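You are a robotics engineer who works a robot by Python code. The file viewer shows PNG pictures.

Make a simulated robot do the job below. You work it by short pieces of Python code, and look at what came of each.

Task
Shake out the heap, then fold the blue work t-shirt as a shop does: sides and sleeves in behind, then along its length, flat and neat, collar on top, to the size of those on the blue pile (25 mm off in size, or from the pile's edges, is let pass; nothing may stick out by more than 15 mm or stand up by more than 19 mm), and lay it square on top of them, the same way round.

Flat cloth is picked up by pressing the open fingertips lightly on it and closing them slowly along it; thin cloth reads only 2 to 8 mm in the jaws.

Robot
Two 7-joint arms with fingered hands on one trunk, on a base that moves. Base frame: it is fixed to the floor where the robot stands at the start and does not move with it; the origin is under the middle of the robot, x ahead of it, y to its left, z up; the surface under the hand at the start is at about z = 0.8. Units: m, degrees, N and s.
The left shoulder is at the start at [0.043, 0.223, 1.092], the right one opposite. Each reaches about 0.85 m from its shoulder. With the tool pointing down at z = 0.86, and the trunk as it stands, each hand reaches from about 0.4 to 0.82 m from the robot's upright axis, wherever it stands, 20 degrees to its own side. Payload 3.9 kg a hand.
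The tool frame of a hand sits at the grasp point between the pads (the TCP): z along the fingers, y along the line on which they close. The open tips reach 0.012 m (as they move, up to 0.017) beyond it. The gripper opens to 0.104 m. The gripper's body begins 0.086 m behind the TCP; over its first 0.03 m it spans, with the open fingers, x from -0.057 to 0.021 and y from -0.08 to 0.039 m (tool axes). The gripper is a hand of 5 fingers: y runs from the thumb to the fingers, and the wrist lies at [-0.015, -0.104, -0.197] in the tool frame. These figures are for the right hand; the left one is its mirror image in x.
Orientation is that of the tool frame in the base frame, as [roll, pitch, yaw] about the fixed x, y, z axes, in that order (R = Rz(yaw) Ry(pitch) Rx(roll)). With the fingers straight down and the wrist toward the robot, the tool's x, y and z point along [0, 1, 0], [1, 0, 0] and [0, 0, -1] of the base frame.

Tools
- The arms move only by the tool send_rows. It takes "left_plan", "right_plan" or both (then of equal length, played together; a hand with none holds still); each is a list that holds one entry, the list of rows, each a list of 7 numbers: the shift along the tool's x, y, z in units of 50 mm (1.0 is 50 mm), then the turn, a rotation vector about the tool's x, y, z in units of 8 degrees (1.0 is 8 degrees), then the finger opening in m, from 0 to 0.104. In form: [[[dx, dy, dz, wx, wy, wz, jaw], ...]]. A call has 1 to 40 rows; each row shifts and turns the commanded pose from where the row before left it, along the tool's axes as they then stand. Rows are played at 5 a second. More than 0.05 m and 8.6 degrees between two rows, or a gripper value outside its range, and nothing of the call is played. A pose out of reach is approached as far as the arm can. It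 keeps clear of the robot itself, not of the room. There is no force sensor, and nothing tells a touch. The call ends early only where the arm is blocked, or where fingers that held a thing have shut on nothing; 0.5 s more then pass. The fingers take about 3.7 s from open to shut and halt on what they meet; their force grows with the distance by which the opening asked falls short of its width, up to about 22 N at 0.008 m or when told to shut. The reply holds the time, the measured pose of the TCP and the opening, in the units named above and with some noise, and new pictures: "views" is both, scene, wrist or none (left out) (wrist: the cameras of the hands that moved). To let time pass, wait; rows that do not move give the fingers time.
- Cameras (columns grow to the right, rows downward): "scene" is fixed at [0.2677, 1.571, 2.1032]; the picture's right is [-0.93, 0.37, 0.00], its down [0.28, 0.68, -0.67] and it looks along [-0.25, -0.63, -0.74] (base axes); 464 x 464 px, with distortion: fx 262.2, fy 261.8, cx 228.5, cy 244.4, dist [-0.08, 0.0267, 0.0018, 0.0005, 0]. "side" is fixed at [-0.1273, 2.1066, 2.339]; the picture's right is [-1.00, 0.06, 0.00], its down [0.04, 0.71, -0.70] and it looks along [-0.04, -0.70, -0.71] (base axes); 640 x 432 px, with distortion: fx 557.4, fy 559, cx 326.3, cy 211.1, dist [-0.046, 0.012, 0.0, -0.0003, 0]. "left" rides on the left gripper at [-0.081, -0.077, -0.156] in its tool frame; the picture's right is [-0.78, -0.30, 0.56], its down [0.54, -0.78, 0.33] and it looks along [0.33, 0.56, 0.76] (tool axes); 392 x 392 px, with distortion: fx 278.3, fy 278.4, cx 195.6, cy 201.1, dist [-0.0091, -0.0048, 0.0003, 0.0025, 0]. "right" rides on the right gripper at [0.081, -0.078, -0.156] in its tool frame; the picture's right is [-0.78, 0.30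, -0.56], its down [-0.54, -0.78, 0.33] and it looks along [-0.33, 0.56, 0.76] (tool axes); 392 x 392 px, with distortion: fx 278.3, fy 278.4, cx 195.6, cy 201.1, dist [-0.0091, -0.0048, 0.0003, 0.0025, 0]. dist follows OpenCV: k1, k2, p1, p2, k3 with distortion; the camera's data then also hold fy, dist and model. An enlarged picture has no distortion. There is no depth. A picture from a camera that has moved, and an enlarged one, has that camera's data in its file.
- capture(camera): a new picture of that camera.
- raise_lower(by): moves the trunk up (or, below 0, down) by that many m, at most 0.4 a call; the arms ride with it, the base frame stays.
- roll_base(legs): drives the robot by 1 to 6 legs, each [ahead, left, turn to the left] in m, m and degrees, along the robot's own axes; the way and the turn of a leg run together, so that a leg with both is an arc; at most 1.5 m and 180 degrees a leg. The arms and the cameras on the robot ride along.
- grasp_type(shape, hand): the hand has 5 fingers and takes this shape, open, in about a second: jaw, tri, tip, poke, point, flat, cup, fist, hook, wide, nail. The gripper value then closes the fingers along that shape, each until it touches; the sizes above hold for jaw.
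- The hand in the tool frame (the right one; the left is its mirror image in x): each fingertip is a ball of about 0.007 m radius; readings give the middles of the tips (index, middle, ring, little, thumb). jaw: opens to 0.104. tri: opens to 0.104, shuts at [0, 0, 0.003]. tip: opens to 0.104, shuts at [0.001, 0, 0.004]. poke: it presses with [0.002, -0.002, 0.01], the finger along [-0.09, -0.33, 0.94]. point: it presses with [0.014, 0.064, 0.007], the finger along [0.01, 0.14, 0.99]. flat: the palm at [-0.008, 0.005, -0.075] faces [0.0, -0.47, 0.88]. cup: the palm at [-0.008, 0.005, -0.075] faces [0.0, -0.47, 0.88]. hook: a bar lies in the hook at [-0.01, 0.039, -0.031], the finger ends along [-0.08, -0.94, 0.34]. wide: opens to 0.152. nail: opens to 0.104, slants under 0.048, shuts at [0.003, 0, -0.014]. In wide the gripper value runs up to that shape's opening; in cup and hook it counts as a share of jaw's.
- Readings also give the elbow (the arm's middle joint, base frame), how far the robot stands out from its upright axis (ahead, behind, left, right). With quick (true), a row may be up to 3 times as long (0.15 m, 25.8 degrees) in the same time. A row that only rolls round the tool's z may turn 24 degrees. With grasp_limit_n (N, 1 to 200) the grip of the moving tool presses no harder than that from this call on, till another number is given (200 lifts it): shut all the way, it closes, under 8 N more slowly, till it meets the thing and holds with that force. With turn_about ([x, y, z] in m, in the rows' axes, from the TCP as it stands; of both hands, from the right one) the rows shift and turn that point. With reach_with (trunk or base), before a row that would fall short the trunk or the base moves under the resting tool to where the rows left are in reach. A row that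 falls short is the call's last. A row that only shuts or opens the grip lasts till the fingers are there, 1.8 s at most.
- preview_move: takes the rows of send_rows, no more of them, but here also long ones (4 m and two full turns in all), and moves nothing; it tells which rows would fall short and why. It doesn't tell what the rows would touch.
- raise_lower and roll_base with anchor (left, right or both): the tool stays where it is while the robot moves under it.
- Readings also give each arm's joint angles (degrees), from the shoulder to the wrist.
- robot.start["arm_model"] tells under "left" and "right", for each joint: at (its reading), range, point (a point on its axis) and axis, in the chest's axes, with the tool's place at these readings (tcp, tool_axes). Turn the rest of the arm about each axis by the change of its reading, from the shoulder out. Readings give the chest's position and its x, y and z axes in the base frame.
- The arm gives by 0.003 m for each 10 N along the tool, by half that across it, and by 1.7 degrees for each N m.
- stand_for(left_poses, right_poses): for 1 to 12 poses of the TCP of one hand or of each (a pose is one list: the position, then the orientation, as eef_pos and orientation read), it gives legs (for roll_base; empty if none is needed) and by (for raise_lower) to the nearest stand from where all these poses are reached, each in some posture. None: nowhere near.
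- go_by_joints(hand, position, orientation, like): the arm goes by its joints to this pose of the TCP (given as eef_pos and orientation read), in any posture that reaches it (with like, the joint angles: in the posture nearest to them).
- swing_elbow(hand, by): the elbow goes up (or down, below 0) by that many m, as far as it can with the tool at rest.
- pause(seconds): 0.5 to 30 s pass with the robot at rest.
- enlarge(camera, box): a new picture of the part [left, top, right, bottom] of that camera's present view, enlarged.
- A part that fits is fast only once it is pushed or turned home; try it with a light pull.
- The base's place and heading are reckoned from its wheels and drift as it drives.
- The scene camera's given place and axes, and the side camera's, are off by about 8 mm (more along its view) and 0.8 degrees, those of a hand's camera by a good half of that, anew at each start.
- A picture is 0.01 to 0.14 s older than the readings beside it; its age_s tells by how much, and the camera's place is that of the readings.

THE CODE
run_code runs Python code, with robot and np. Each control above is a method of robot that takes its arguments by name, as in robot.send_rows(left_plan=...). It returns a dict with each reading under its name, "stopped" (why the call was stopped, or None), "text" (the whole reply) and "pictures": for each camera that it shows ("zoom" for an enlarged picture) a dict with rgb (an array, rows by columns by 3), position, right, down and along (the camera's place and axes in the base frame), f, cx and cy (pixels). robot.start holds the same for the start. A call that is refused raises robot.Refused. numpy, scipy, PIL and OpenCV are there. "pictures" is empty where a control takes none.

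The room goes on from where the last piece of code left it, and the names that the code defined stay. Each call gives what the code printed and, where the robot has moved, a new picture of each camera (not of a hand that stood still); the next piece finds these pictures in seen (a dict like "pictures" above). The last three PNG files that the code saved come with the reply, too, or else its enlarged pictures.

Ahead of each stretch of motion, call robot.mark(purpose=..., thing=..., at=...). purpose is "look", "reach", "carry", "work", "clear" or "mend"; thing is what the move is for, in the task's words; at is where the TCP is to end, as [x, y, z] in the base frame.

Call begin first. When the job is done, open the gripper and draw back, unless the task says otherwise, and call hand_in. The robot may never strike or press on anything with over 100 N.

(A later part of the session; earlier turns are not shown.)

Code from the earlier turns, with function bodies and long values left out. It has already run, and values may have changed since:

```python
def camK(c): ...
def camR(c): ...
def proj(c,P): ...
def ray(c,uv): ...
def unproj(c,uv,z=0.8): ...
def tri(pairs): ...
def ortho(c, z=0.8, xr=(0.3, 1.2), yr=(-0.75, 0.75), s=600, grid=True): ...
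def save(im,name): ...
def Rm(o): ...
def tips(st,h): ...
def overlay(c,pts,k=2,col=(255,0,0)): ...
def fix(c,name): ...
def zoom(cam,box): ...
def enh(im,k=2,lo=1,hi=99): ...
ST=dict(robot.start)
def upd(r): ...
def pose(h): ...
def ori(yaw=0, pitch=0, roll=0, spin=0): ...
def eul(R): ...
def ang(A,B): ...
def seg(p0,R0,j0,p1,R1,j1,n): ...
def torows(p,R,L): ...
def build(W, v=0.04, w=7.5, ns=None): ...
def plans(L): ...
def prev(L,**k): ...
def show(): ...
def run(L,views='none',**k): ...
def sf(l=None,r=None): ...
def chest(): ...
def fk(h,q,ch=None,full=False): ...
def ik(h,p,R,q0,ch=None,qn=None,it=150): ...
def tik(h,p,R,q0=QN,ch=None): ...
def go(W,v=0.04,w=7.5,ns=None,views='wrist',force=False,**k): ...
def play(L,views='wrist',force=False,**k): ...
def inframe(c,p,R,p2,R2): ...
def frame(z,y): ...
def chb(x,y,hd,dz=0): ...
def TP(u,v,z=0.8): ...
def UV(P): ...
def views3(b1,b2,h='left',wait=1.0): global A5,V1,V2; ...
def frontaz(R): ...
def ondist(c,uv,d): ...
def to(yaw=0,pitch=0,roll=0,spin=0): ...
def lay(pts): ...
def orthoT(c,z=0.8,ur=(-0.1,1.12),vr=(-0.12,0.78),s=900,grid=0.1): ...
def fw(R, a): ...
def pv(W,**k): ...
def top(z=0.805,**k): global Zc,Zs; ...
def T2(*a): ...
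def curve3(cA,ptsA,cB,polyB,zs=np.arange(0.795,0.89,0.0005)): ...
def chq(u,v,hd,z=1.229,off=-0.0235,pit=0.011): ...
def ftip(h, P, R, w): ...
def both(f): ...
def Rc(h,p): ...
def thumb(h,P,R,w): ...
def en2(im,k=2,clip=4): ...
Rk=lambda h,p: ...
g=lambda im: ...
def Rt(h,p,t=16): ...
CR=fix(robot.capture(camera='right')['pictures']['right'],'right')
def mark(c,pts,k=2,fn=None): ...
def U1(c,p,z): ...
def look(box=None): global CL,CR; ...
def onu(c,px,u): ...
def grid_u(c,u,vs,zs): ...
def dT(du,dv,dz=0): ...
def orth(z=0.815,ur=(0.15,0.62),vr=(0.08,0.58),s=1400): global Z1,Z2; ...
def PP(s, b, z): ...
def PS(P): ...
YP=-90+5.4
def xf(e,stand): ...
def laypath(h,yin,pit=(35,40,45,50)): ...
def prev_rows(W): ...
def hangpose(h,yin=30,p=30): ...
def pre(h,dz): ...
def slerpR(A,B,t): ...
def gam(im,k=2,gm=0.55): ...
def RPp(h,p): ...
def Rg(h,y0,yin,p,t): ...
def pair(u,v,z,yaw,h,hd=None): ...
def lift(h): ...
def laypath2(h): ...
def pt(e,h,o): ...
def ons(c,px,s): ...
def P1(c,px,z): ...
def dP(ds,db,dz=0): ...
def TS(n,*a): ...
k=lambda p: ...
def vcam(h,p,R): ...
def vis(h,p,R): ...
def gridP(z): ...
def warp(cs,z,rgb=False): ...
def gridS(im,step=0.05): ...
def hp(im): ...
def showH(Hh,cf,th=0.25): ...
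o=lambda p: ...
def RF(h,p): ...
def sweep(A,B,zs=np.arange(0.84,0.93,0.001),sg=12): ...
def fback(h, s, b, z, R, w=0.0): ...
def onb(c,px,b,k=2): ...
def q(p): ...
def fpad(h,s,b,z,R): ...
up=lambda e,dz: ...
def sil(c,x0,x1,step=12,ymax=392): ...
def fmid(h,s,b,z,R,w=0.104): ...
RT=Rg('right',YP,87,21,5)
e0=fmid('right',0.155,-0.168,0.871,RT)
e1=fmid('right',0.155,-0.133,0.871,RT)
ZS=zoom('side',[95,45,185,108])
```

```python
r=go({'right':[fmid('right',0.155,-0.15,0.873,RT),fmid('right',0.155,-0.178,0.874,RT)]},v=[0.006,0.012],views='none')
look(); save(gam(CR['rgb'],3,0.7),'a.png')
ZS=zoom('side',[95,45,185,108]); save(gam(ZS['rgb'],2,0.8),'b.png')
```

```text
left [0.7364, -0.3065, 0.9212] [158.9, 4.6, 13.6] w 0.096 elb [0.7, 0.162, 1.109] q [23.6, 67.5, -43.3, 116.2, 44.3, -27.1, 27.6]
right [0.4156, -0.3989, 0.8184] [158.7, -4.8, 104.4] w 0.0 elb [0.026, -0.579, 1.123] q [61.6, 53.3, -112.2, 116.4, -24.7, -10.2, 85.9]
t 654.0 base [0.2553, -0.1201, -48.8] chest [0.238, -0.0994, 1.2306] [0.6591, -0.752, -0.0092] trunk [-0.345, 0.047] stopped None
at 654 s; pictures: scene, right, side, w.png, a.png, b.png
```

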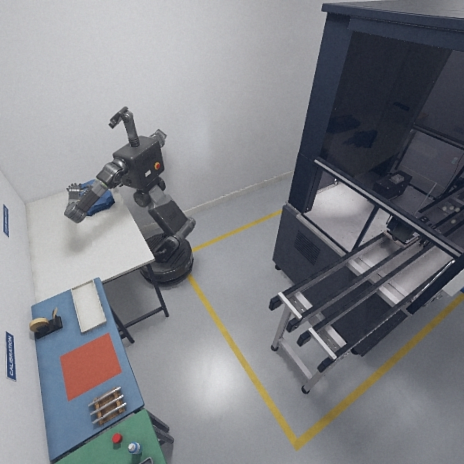

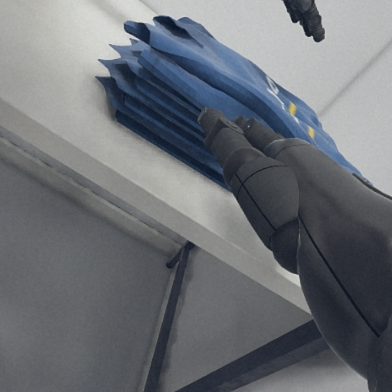

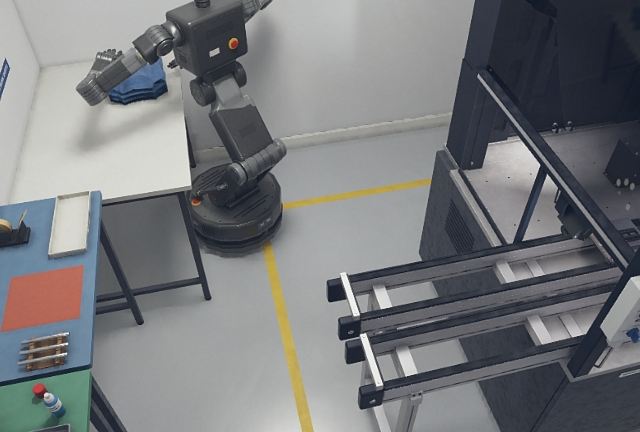

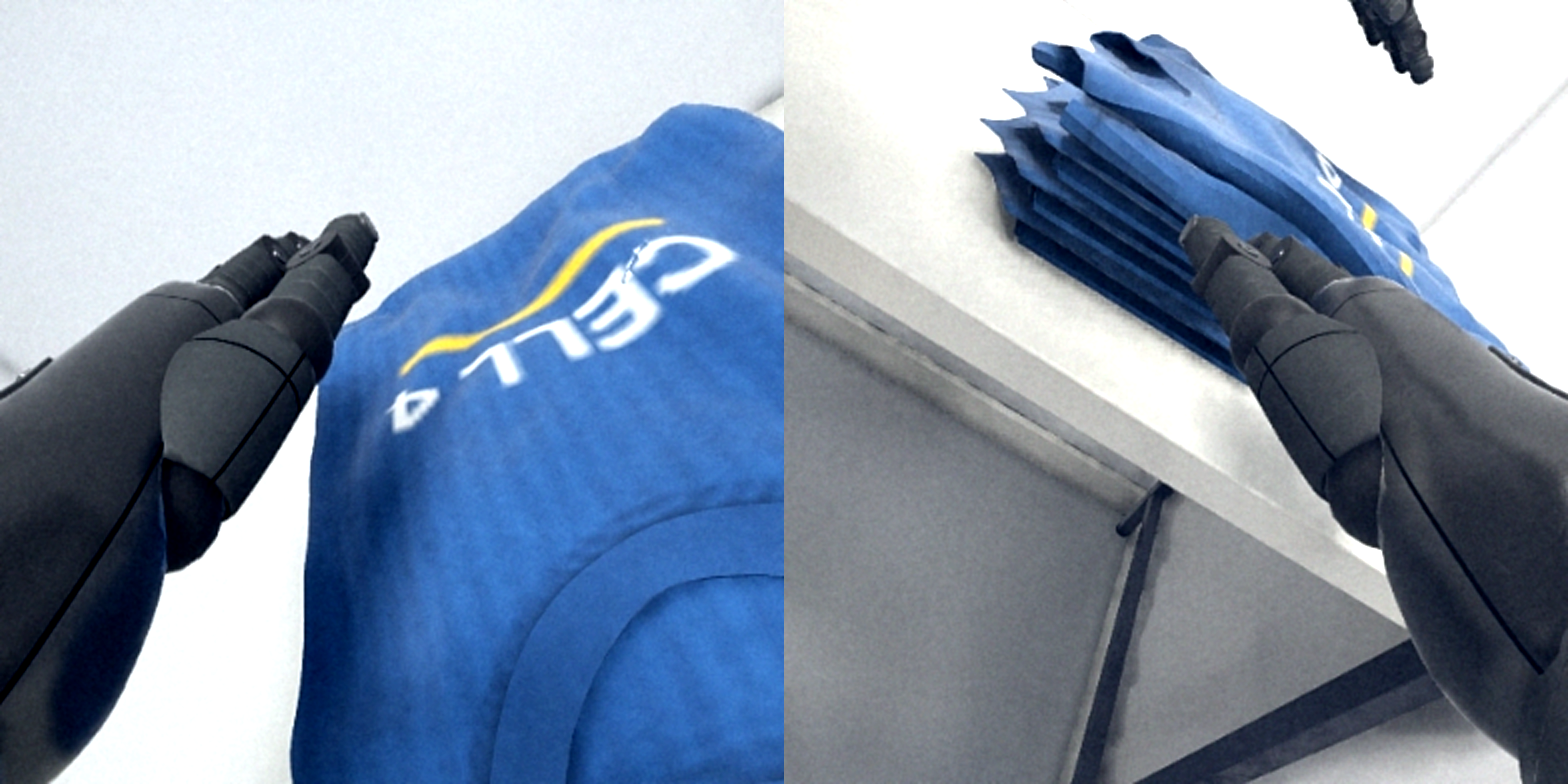

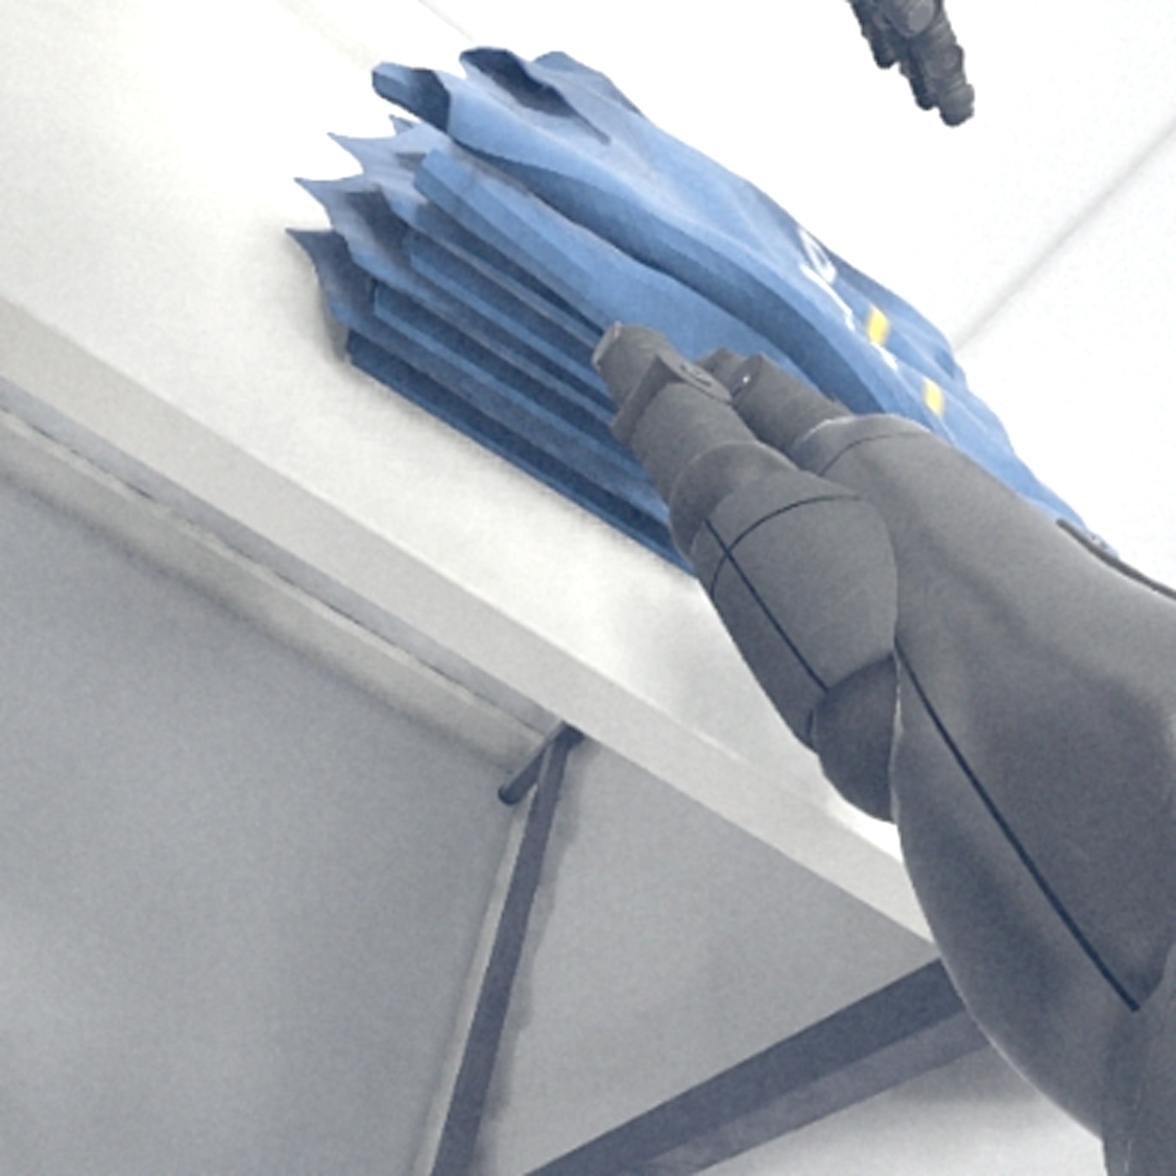

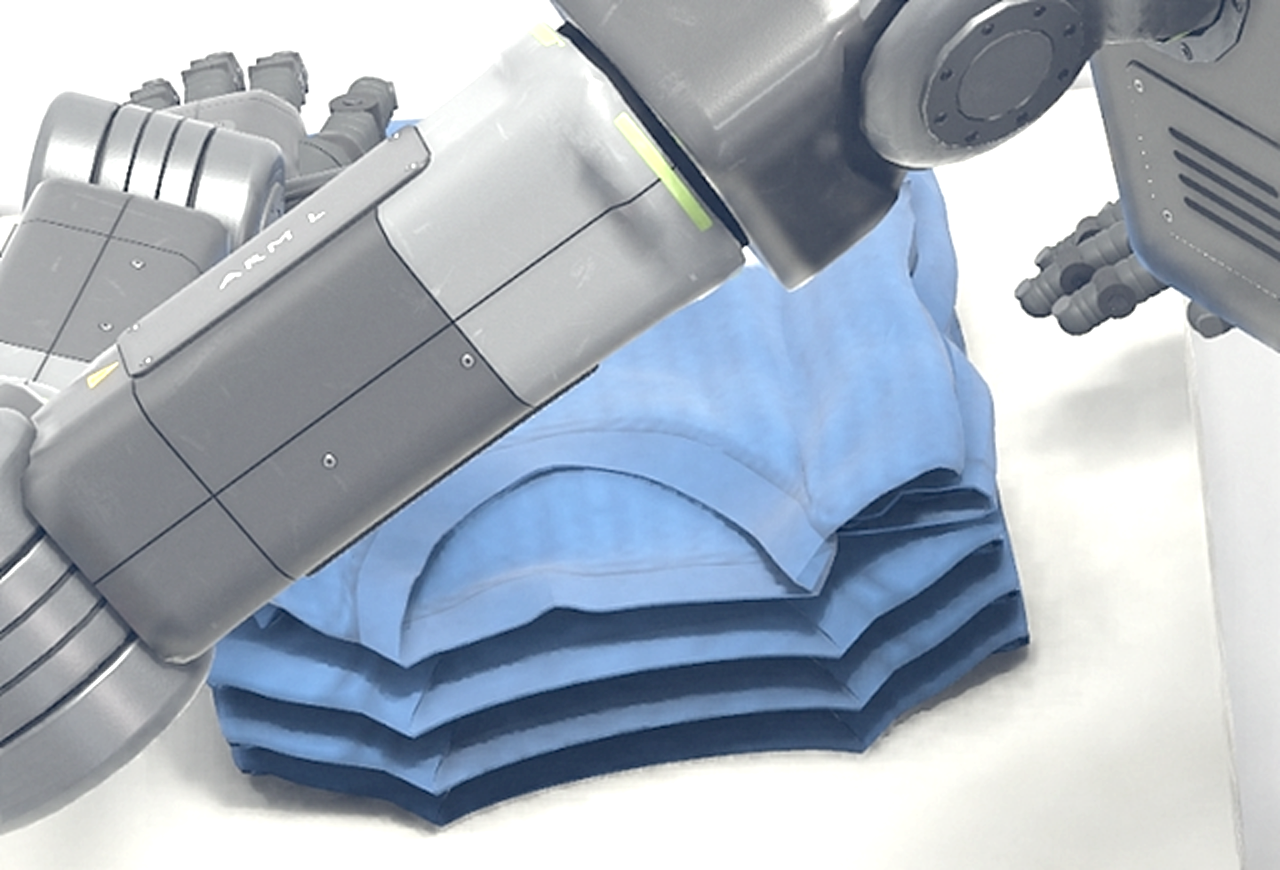

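```python
print([onb(CR,p,-0.122,3).tolist() for p in[(620,188),(700,222),(770,258),(830,315),(890,380)]])
RPr3=Rg('right',YP,87,29,5)
e=fmid('right',0.168,-0.108,0.892,RPr3)
robot.mark(purpose='work',thing='near edge of the blue t-shirt, patted flat',at=list(map(float,e[0])))
r=go({'right':[fmid('right',0.16,-0.172,0.918,slerpR(RT,RPr3,0.5)),fmid('right',0.168,-0.108,0.925,RPr3),e,e]},v=[0.02,0.025,0.007,0.01],ns=[0,0,0,2],views='none')
print(PS(tips(ST,'right')).round(3))
look(); save(gam(CR['rgb'],3,0.7),'a.png')
ZS=zoom('side',[95,45,185,108]); save(gam(ZS['rgb'],2,0.8),'b.png')
```

```text
[[0.089, -0.122, 0.893], [0.115, -0.122, 0.899], [0.14, -0.122, 0.903], [0.167, -0.122, 0.9], [0.199, -0.122, 0.896]]
left [0.7367, -0.3064, 0.921] [158.9, 4.6, 13.7] w 0.096 elb [0.7, 0.162, 1.109] q [23.6, 67.5, -43.3, 116.2, 44.3, -27.1, 27.6]
right [0.4954, -0.3909, 0.8233] [151.2, -4.6, 105.0] w 0.0 elb [0.065, -0.563, 1.073] q [52.3, 43.7, -98.4, 106.7, -26.4, -7.0, 85.1]
t 656.5 base [0.2553, -0.1201, -48.8] chest [0.2384, -0.0994, 1.2306] [0.6591, -0.752, -0.0094] trunk [-0.345, 0.047] stopped None
[[ 0.145 -0.118  0.892]
 [ 0.168 -0.108  0.891]
 [ 0.191 -0.115  0.889]
 [ 0.211 -0.143  0.886]
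 [ 0.116 -0.162  0.893]]
at 657 s; pictures: scene, right, side, w.png, a.png, b.png
```

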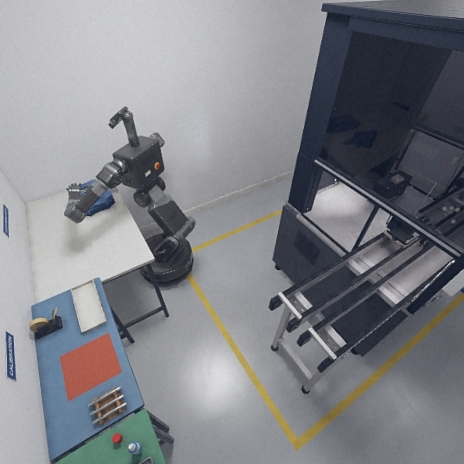

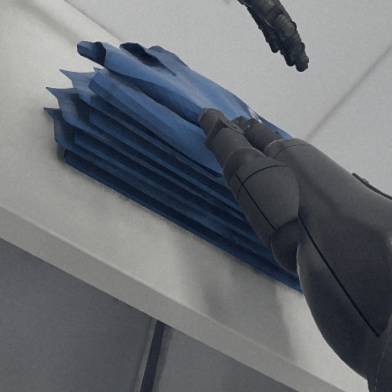

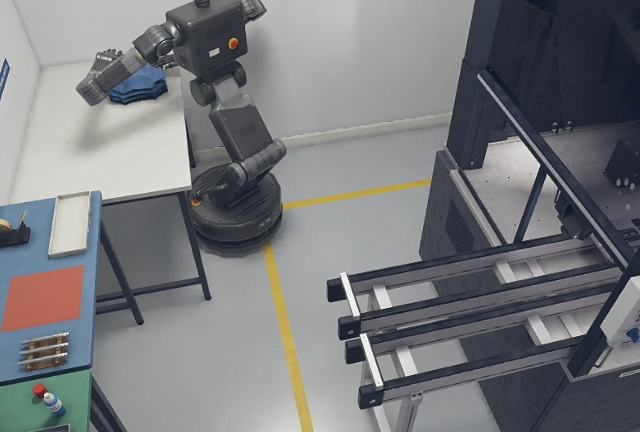

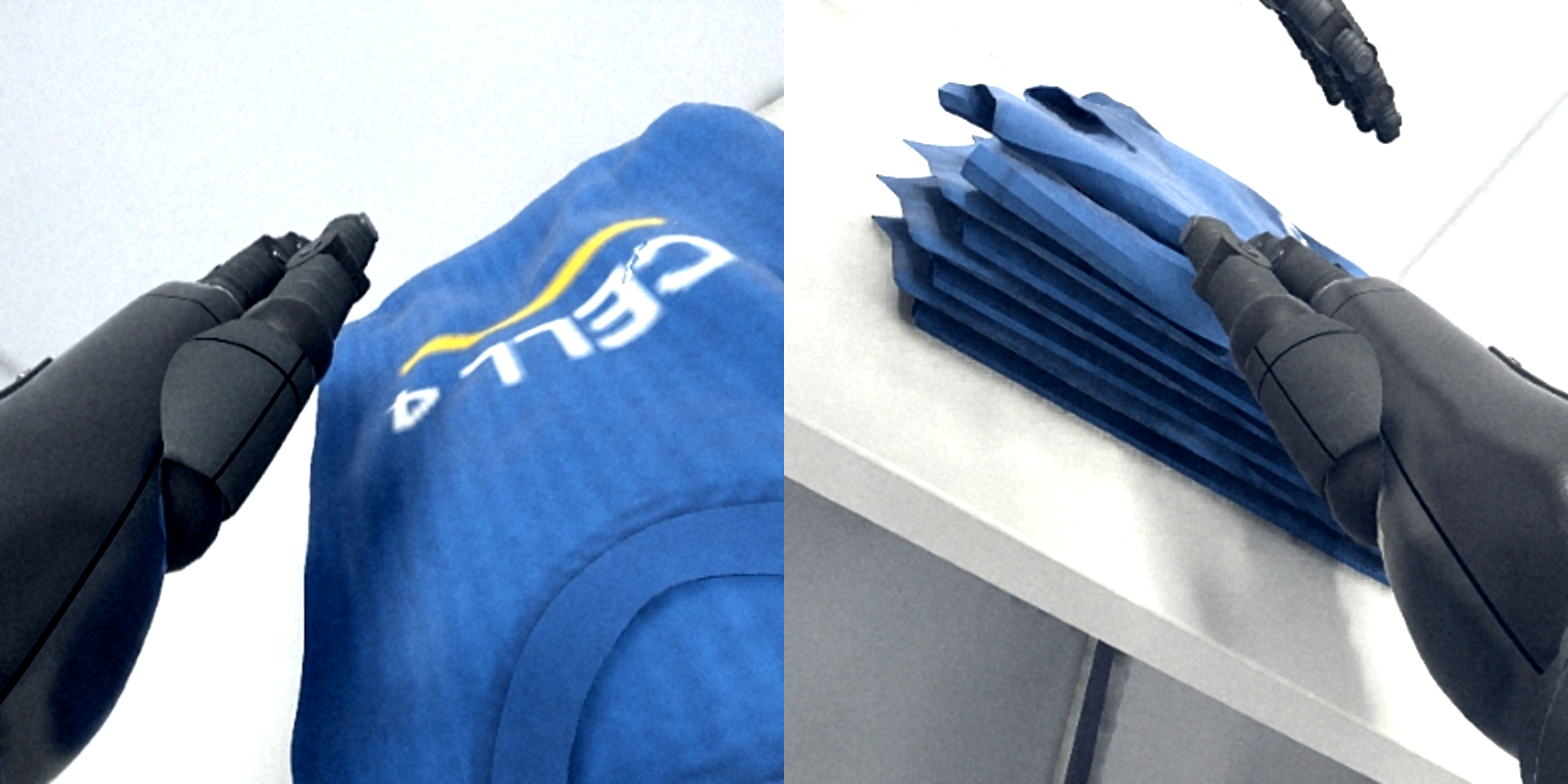

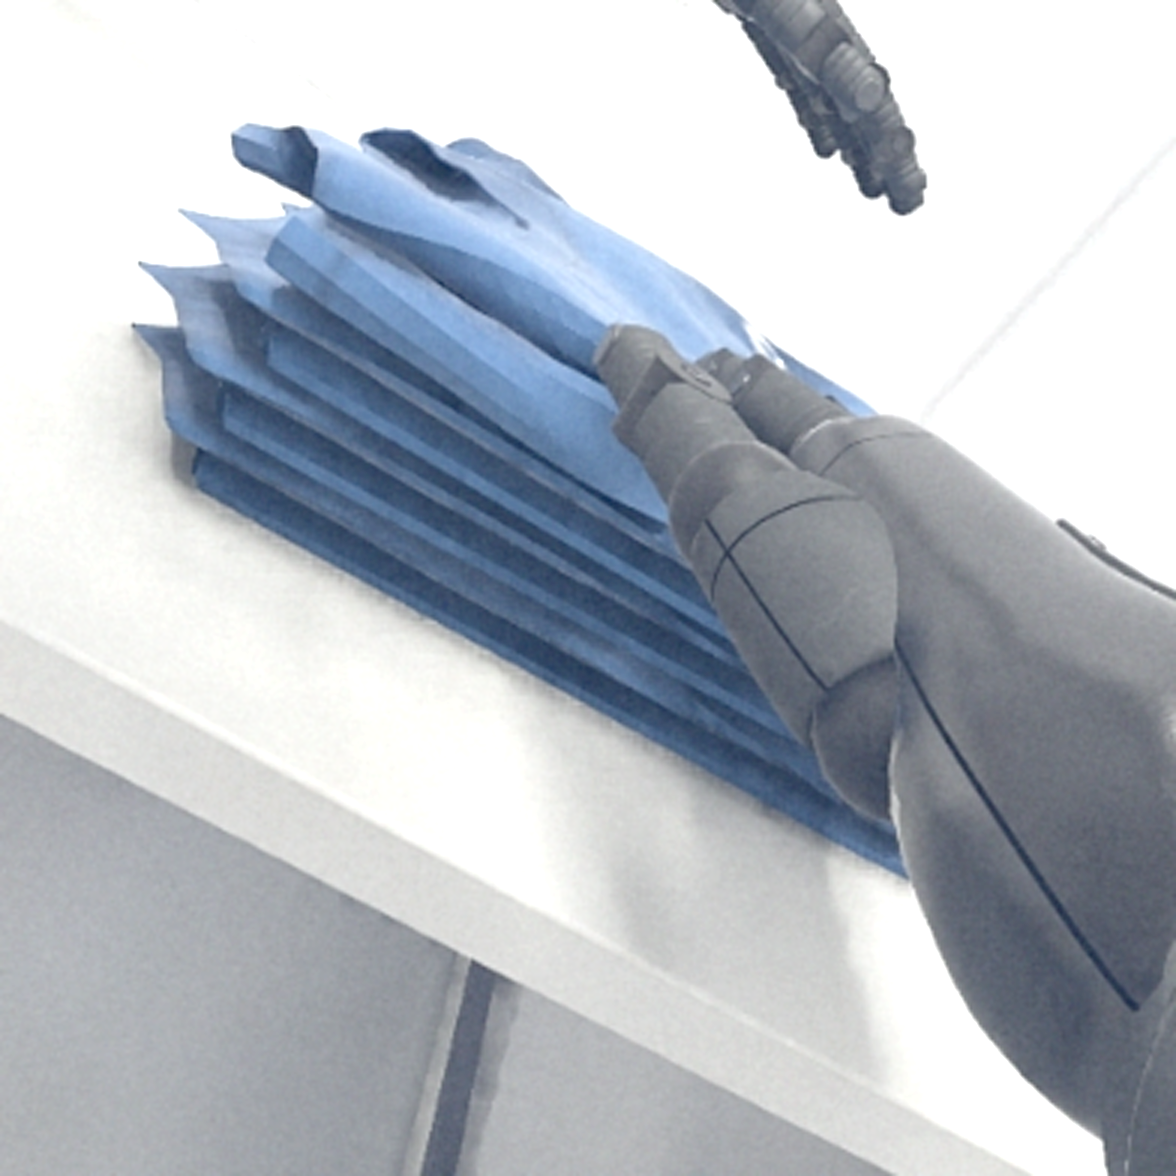

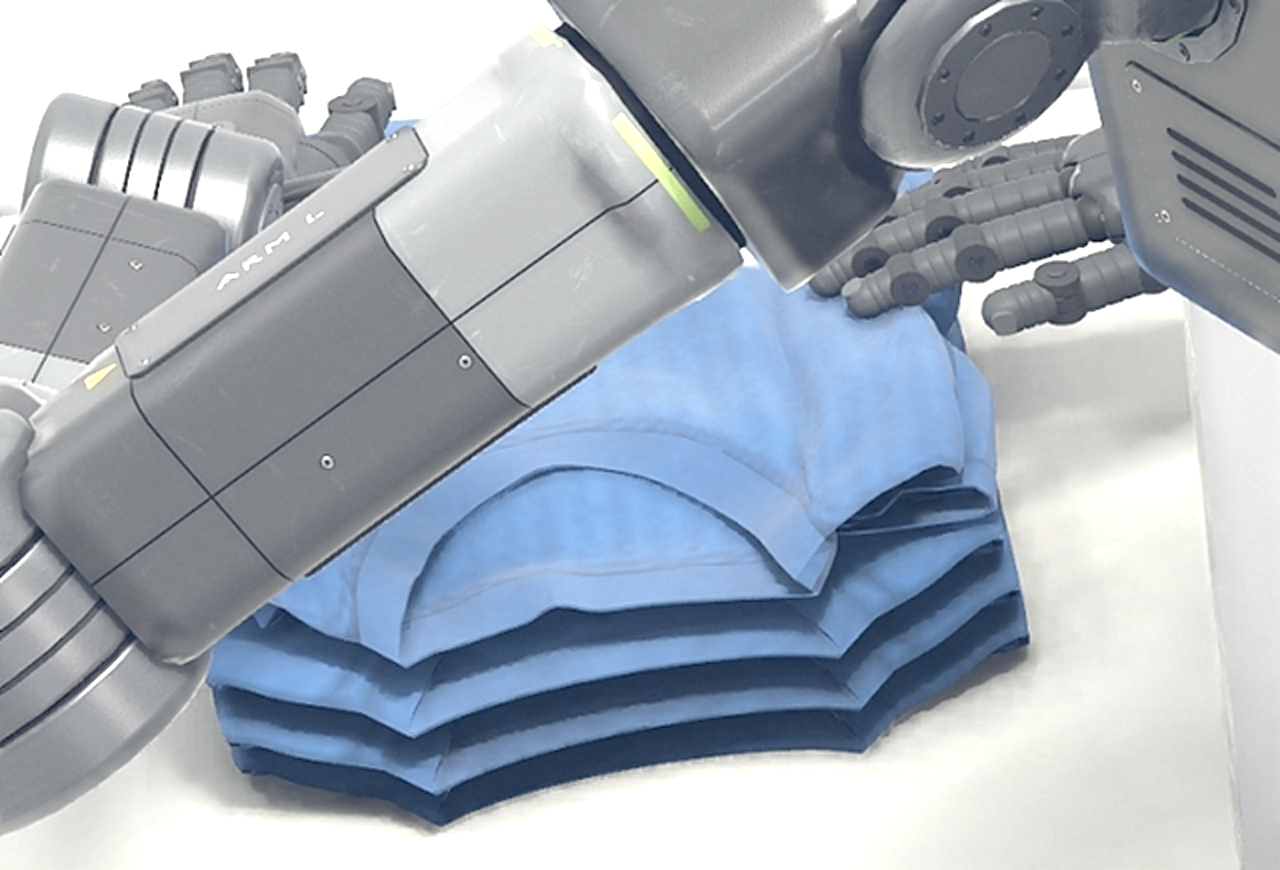

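```python
e=fmid('right',0.168,-0.105,0.886,RPr3)
r=go({'right':[e,e]},v=[0.003,0.01],ns=[0,2],views='none')
print(PS(tips(ST,'right')).round(3))
look(); save(gam(CR['rgb'],3,0.7),'a.png')
ZS=zoom('side',[95,45,185,108]); save(gam(ZS['rgb'],2,0.8),'b.png')
```

```text
left [0.7367, -0.3064, 0.921] [158.9, 4.6, 13.7] w 0.096 elb [0.7, 0.162, 1.109] q [23.6, 67.5, -43.3, 116.2, 44.3, -27.1, 27.6]
right [0.4986, -0.39, 0.819] [150.8, -4.2, 105.0] w 0.0 elb [0.066, -0.559, 1.066] q [50.6, 43.0, -96.9, 105.6, -27.3, -6.6, 84.7]
t 657.7 base [0.2553, -0.1201, -48.8] chest [0.2384, -0.0993, 1.2306] [0.6591, -0.752, -0.0094] trunk [-0.345, 0.047] stopped None
[[ 0.145 -0.114  0.889]
 [ 0.167 -0.105  0.887]
 [ 0.19  -0.112  0.885]
 [ 0.211 -0.14   0.882]
 [ 0.116 -0.159  0.889]]
at 658 s; pictures: scene, right, side, w.png, a.png, b.png
```

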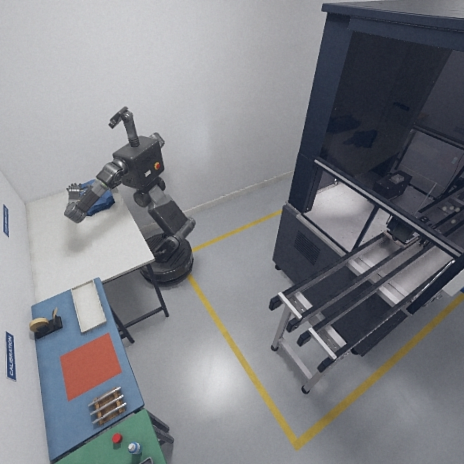

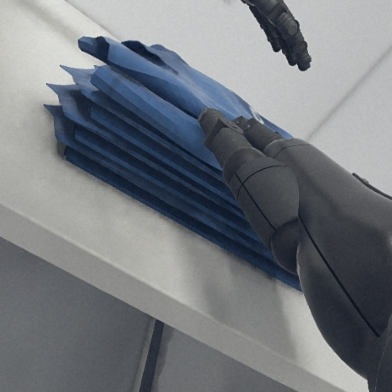

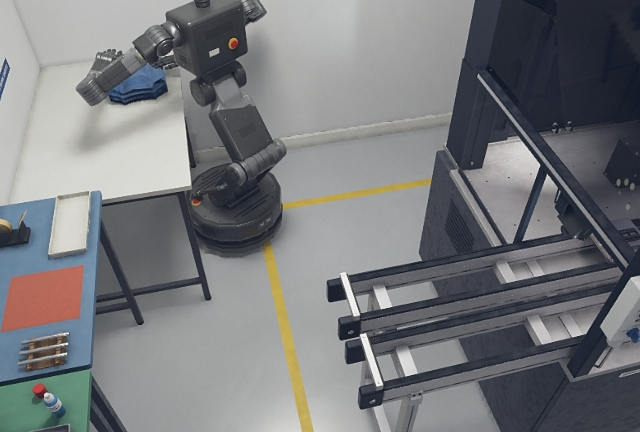

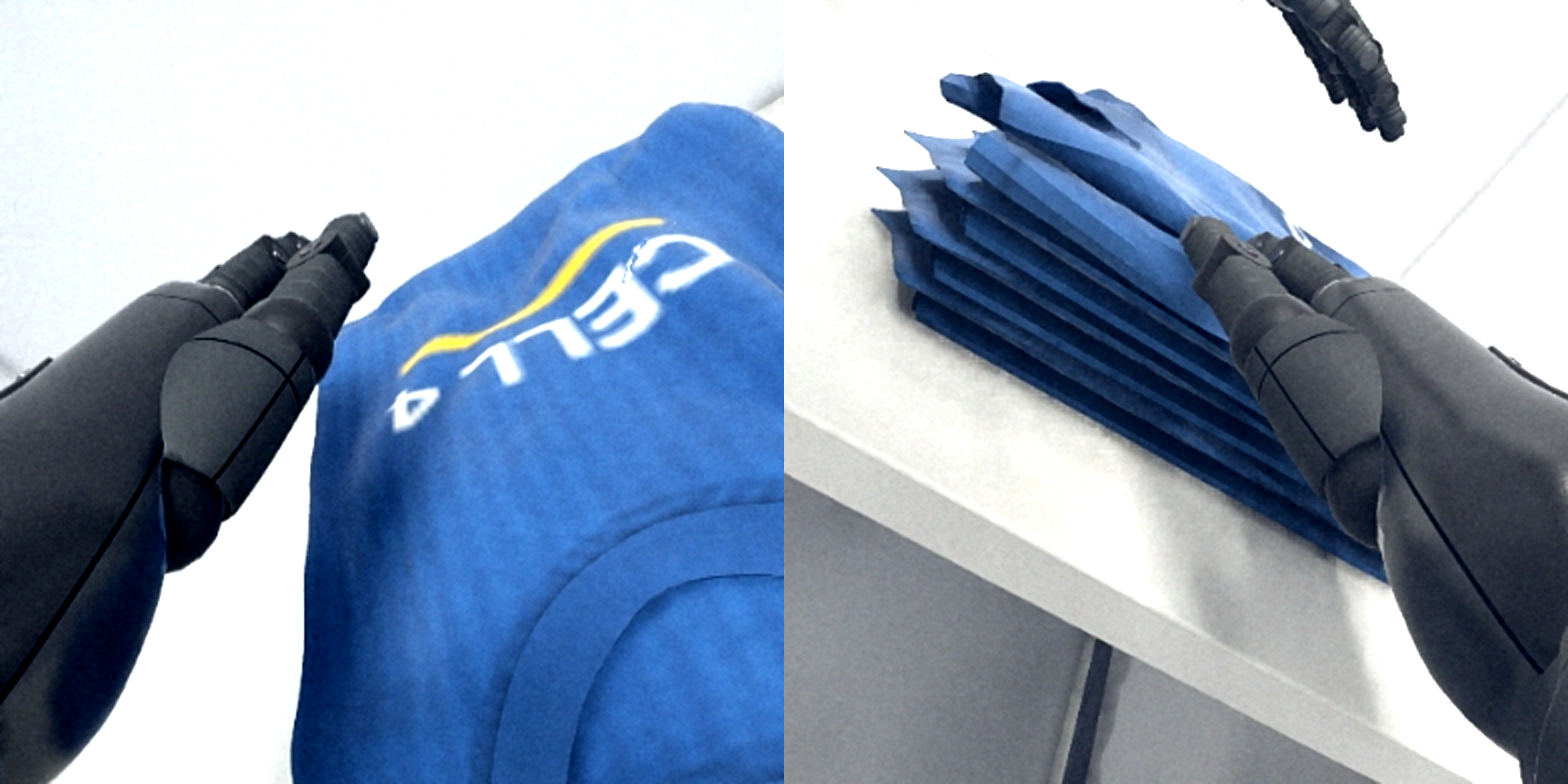

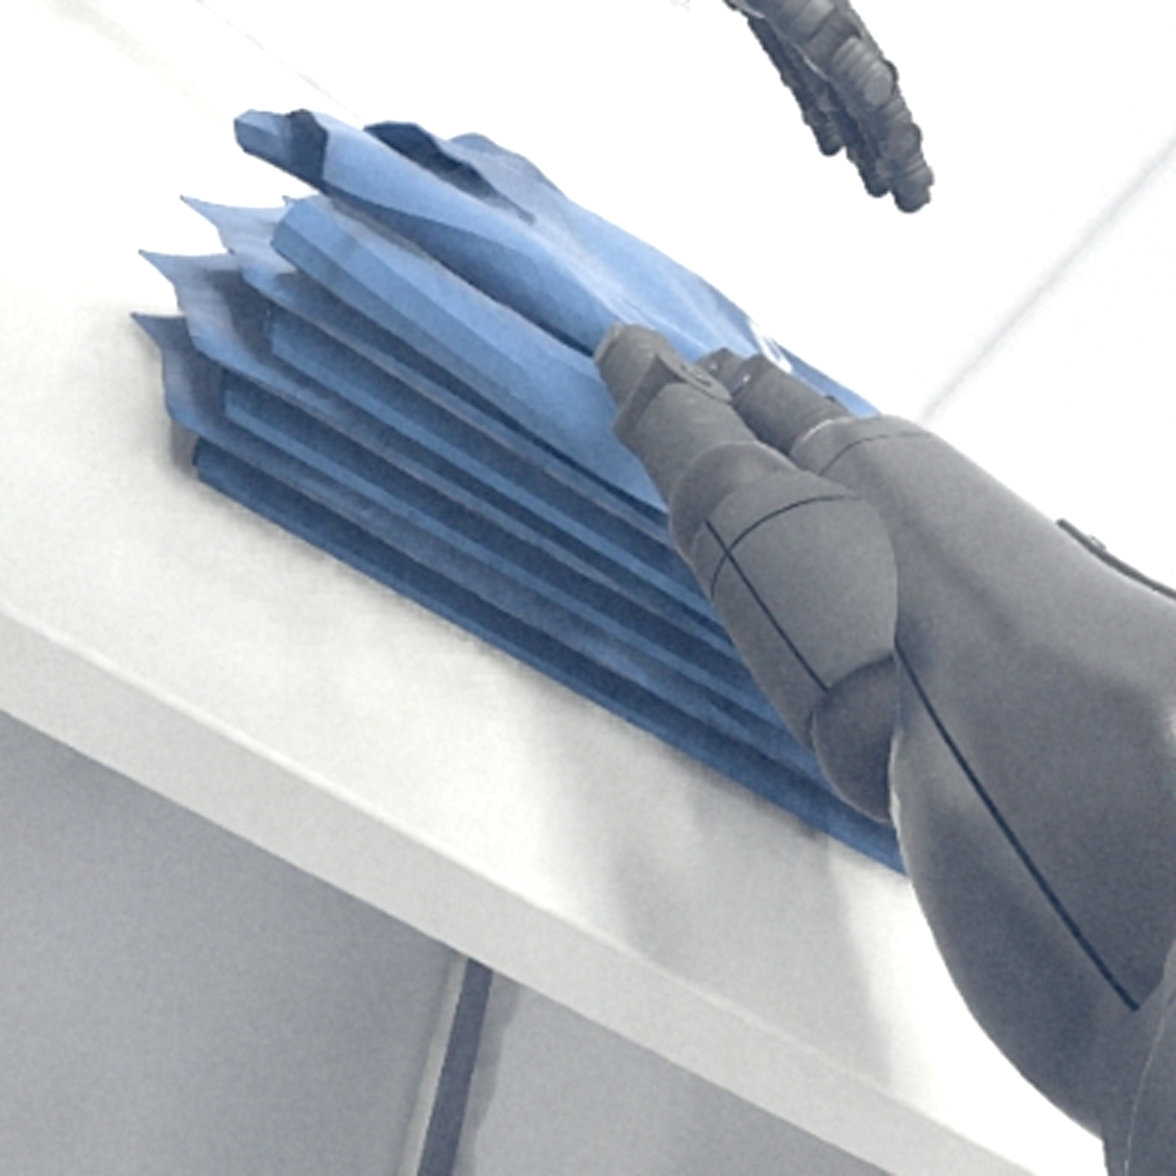

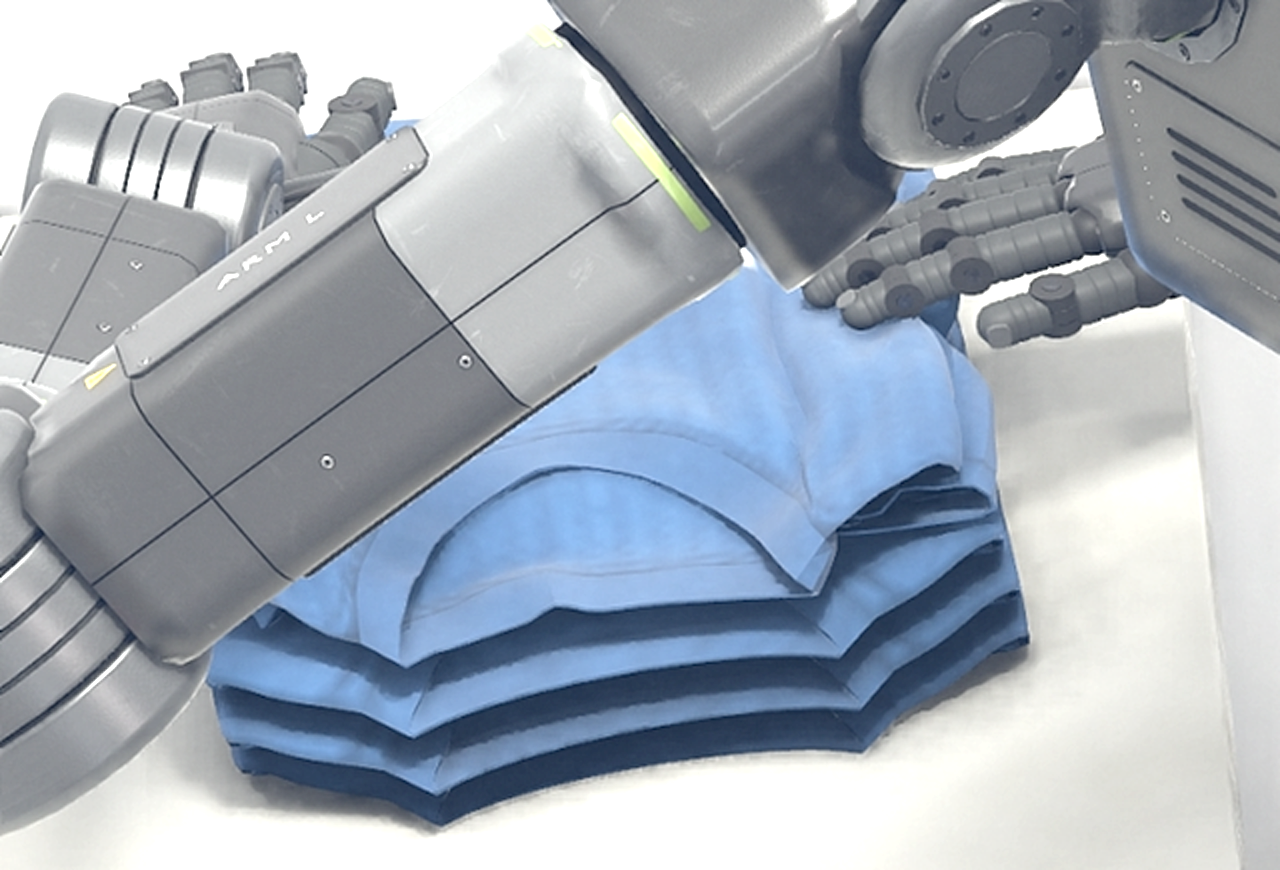

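```python
e=fmid('right',0.168,-0.105,0.881,RPr3)
r=go({'right':[e,e,up(e,0.03),(e[0]+dP(0,-0.02,0.055),RPr3,0.104)]},v=[0.003,0.01,0.008,0.02],ns=[0,3,0,0],views='none')
print(PS(tips(ST,'right')).round(3))
look(); save(gam(CR['rgb'],3,0.7),'a.png')
ZS=zoom('side',[95,45,185,108]); save(gam(ZS['rgb'],2,0.8),'b.png')
```

```text
left [0.7365, -0.3065, 0.921] [158.9, 4.6, 13.7] w 0.096 elb [0.7, 0.162, 1.11] q [23.6, 67.4, -43.4, 116.2, 44.3, -27.1, 27.6]
right [0.4786, -0.3957, 0.8667] [150.9, -4.2, 105.0] w 0.0 elb [0.052, -0.58, 1.114] q [61.3, 48.6, -104.6, 115.1, -26.4, -10.0, 89.8]
t 660.6 base [0.2553, -0.1201, -48.8] chest [0.2382, -0.0994, 1.2311] [0.6591, -0.752, -0.0092] trunk [-0.345, 0.047] stopped None
[[ 0.145 -0.136  0.935]
 [ 0.168 -0.125  0.934]
 [ 0.189 -0.135  0.932]
 [ 0.211 -0.161  0.931]
 [ 0.116 -0.18   0.937]]
at 661 s; pictures: scene, right, side, w.png, a.png, b.png
```

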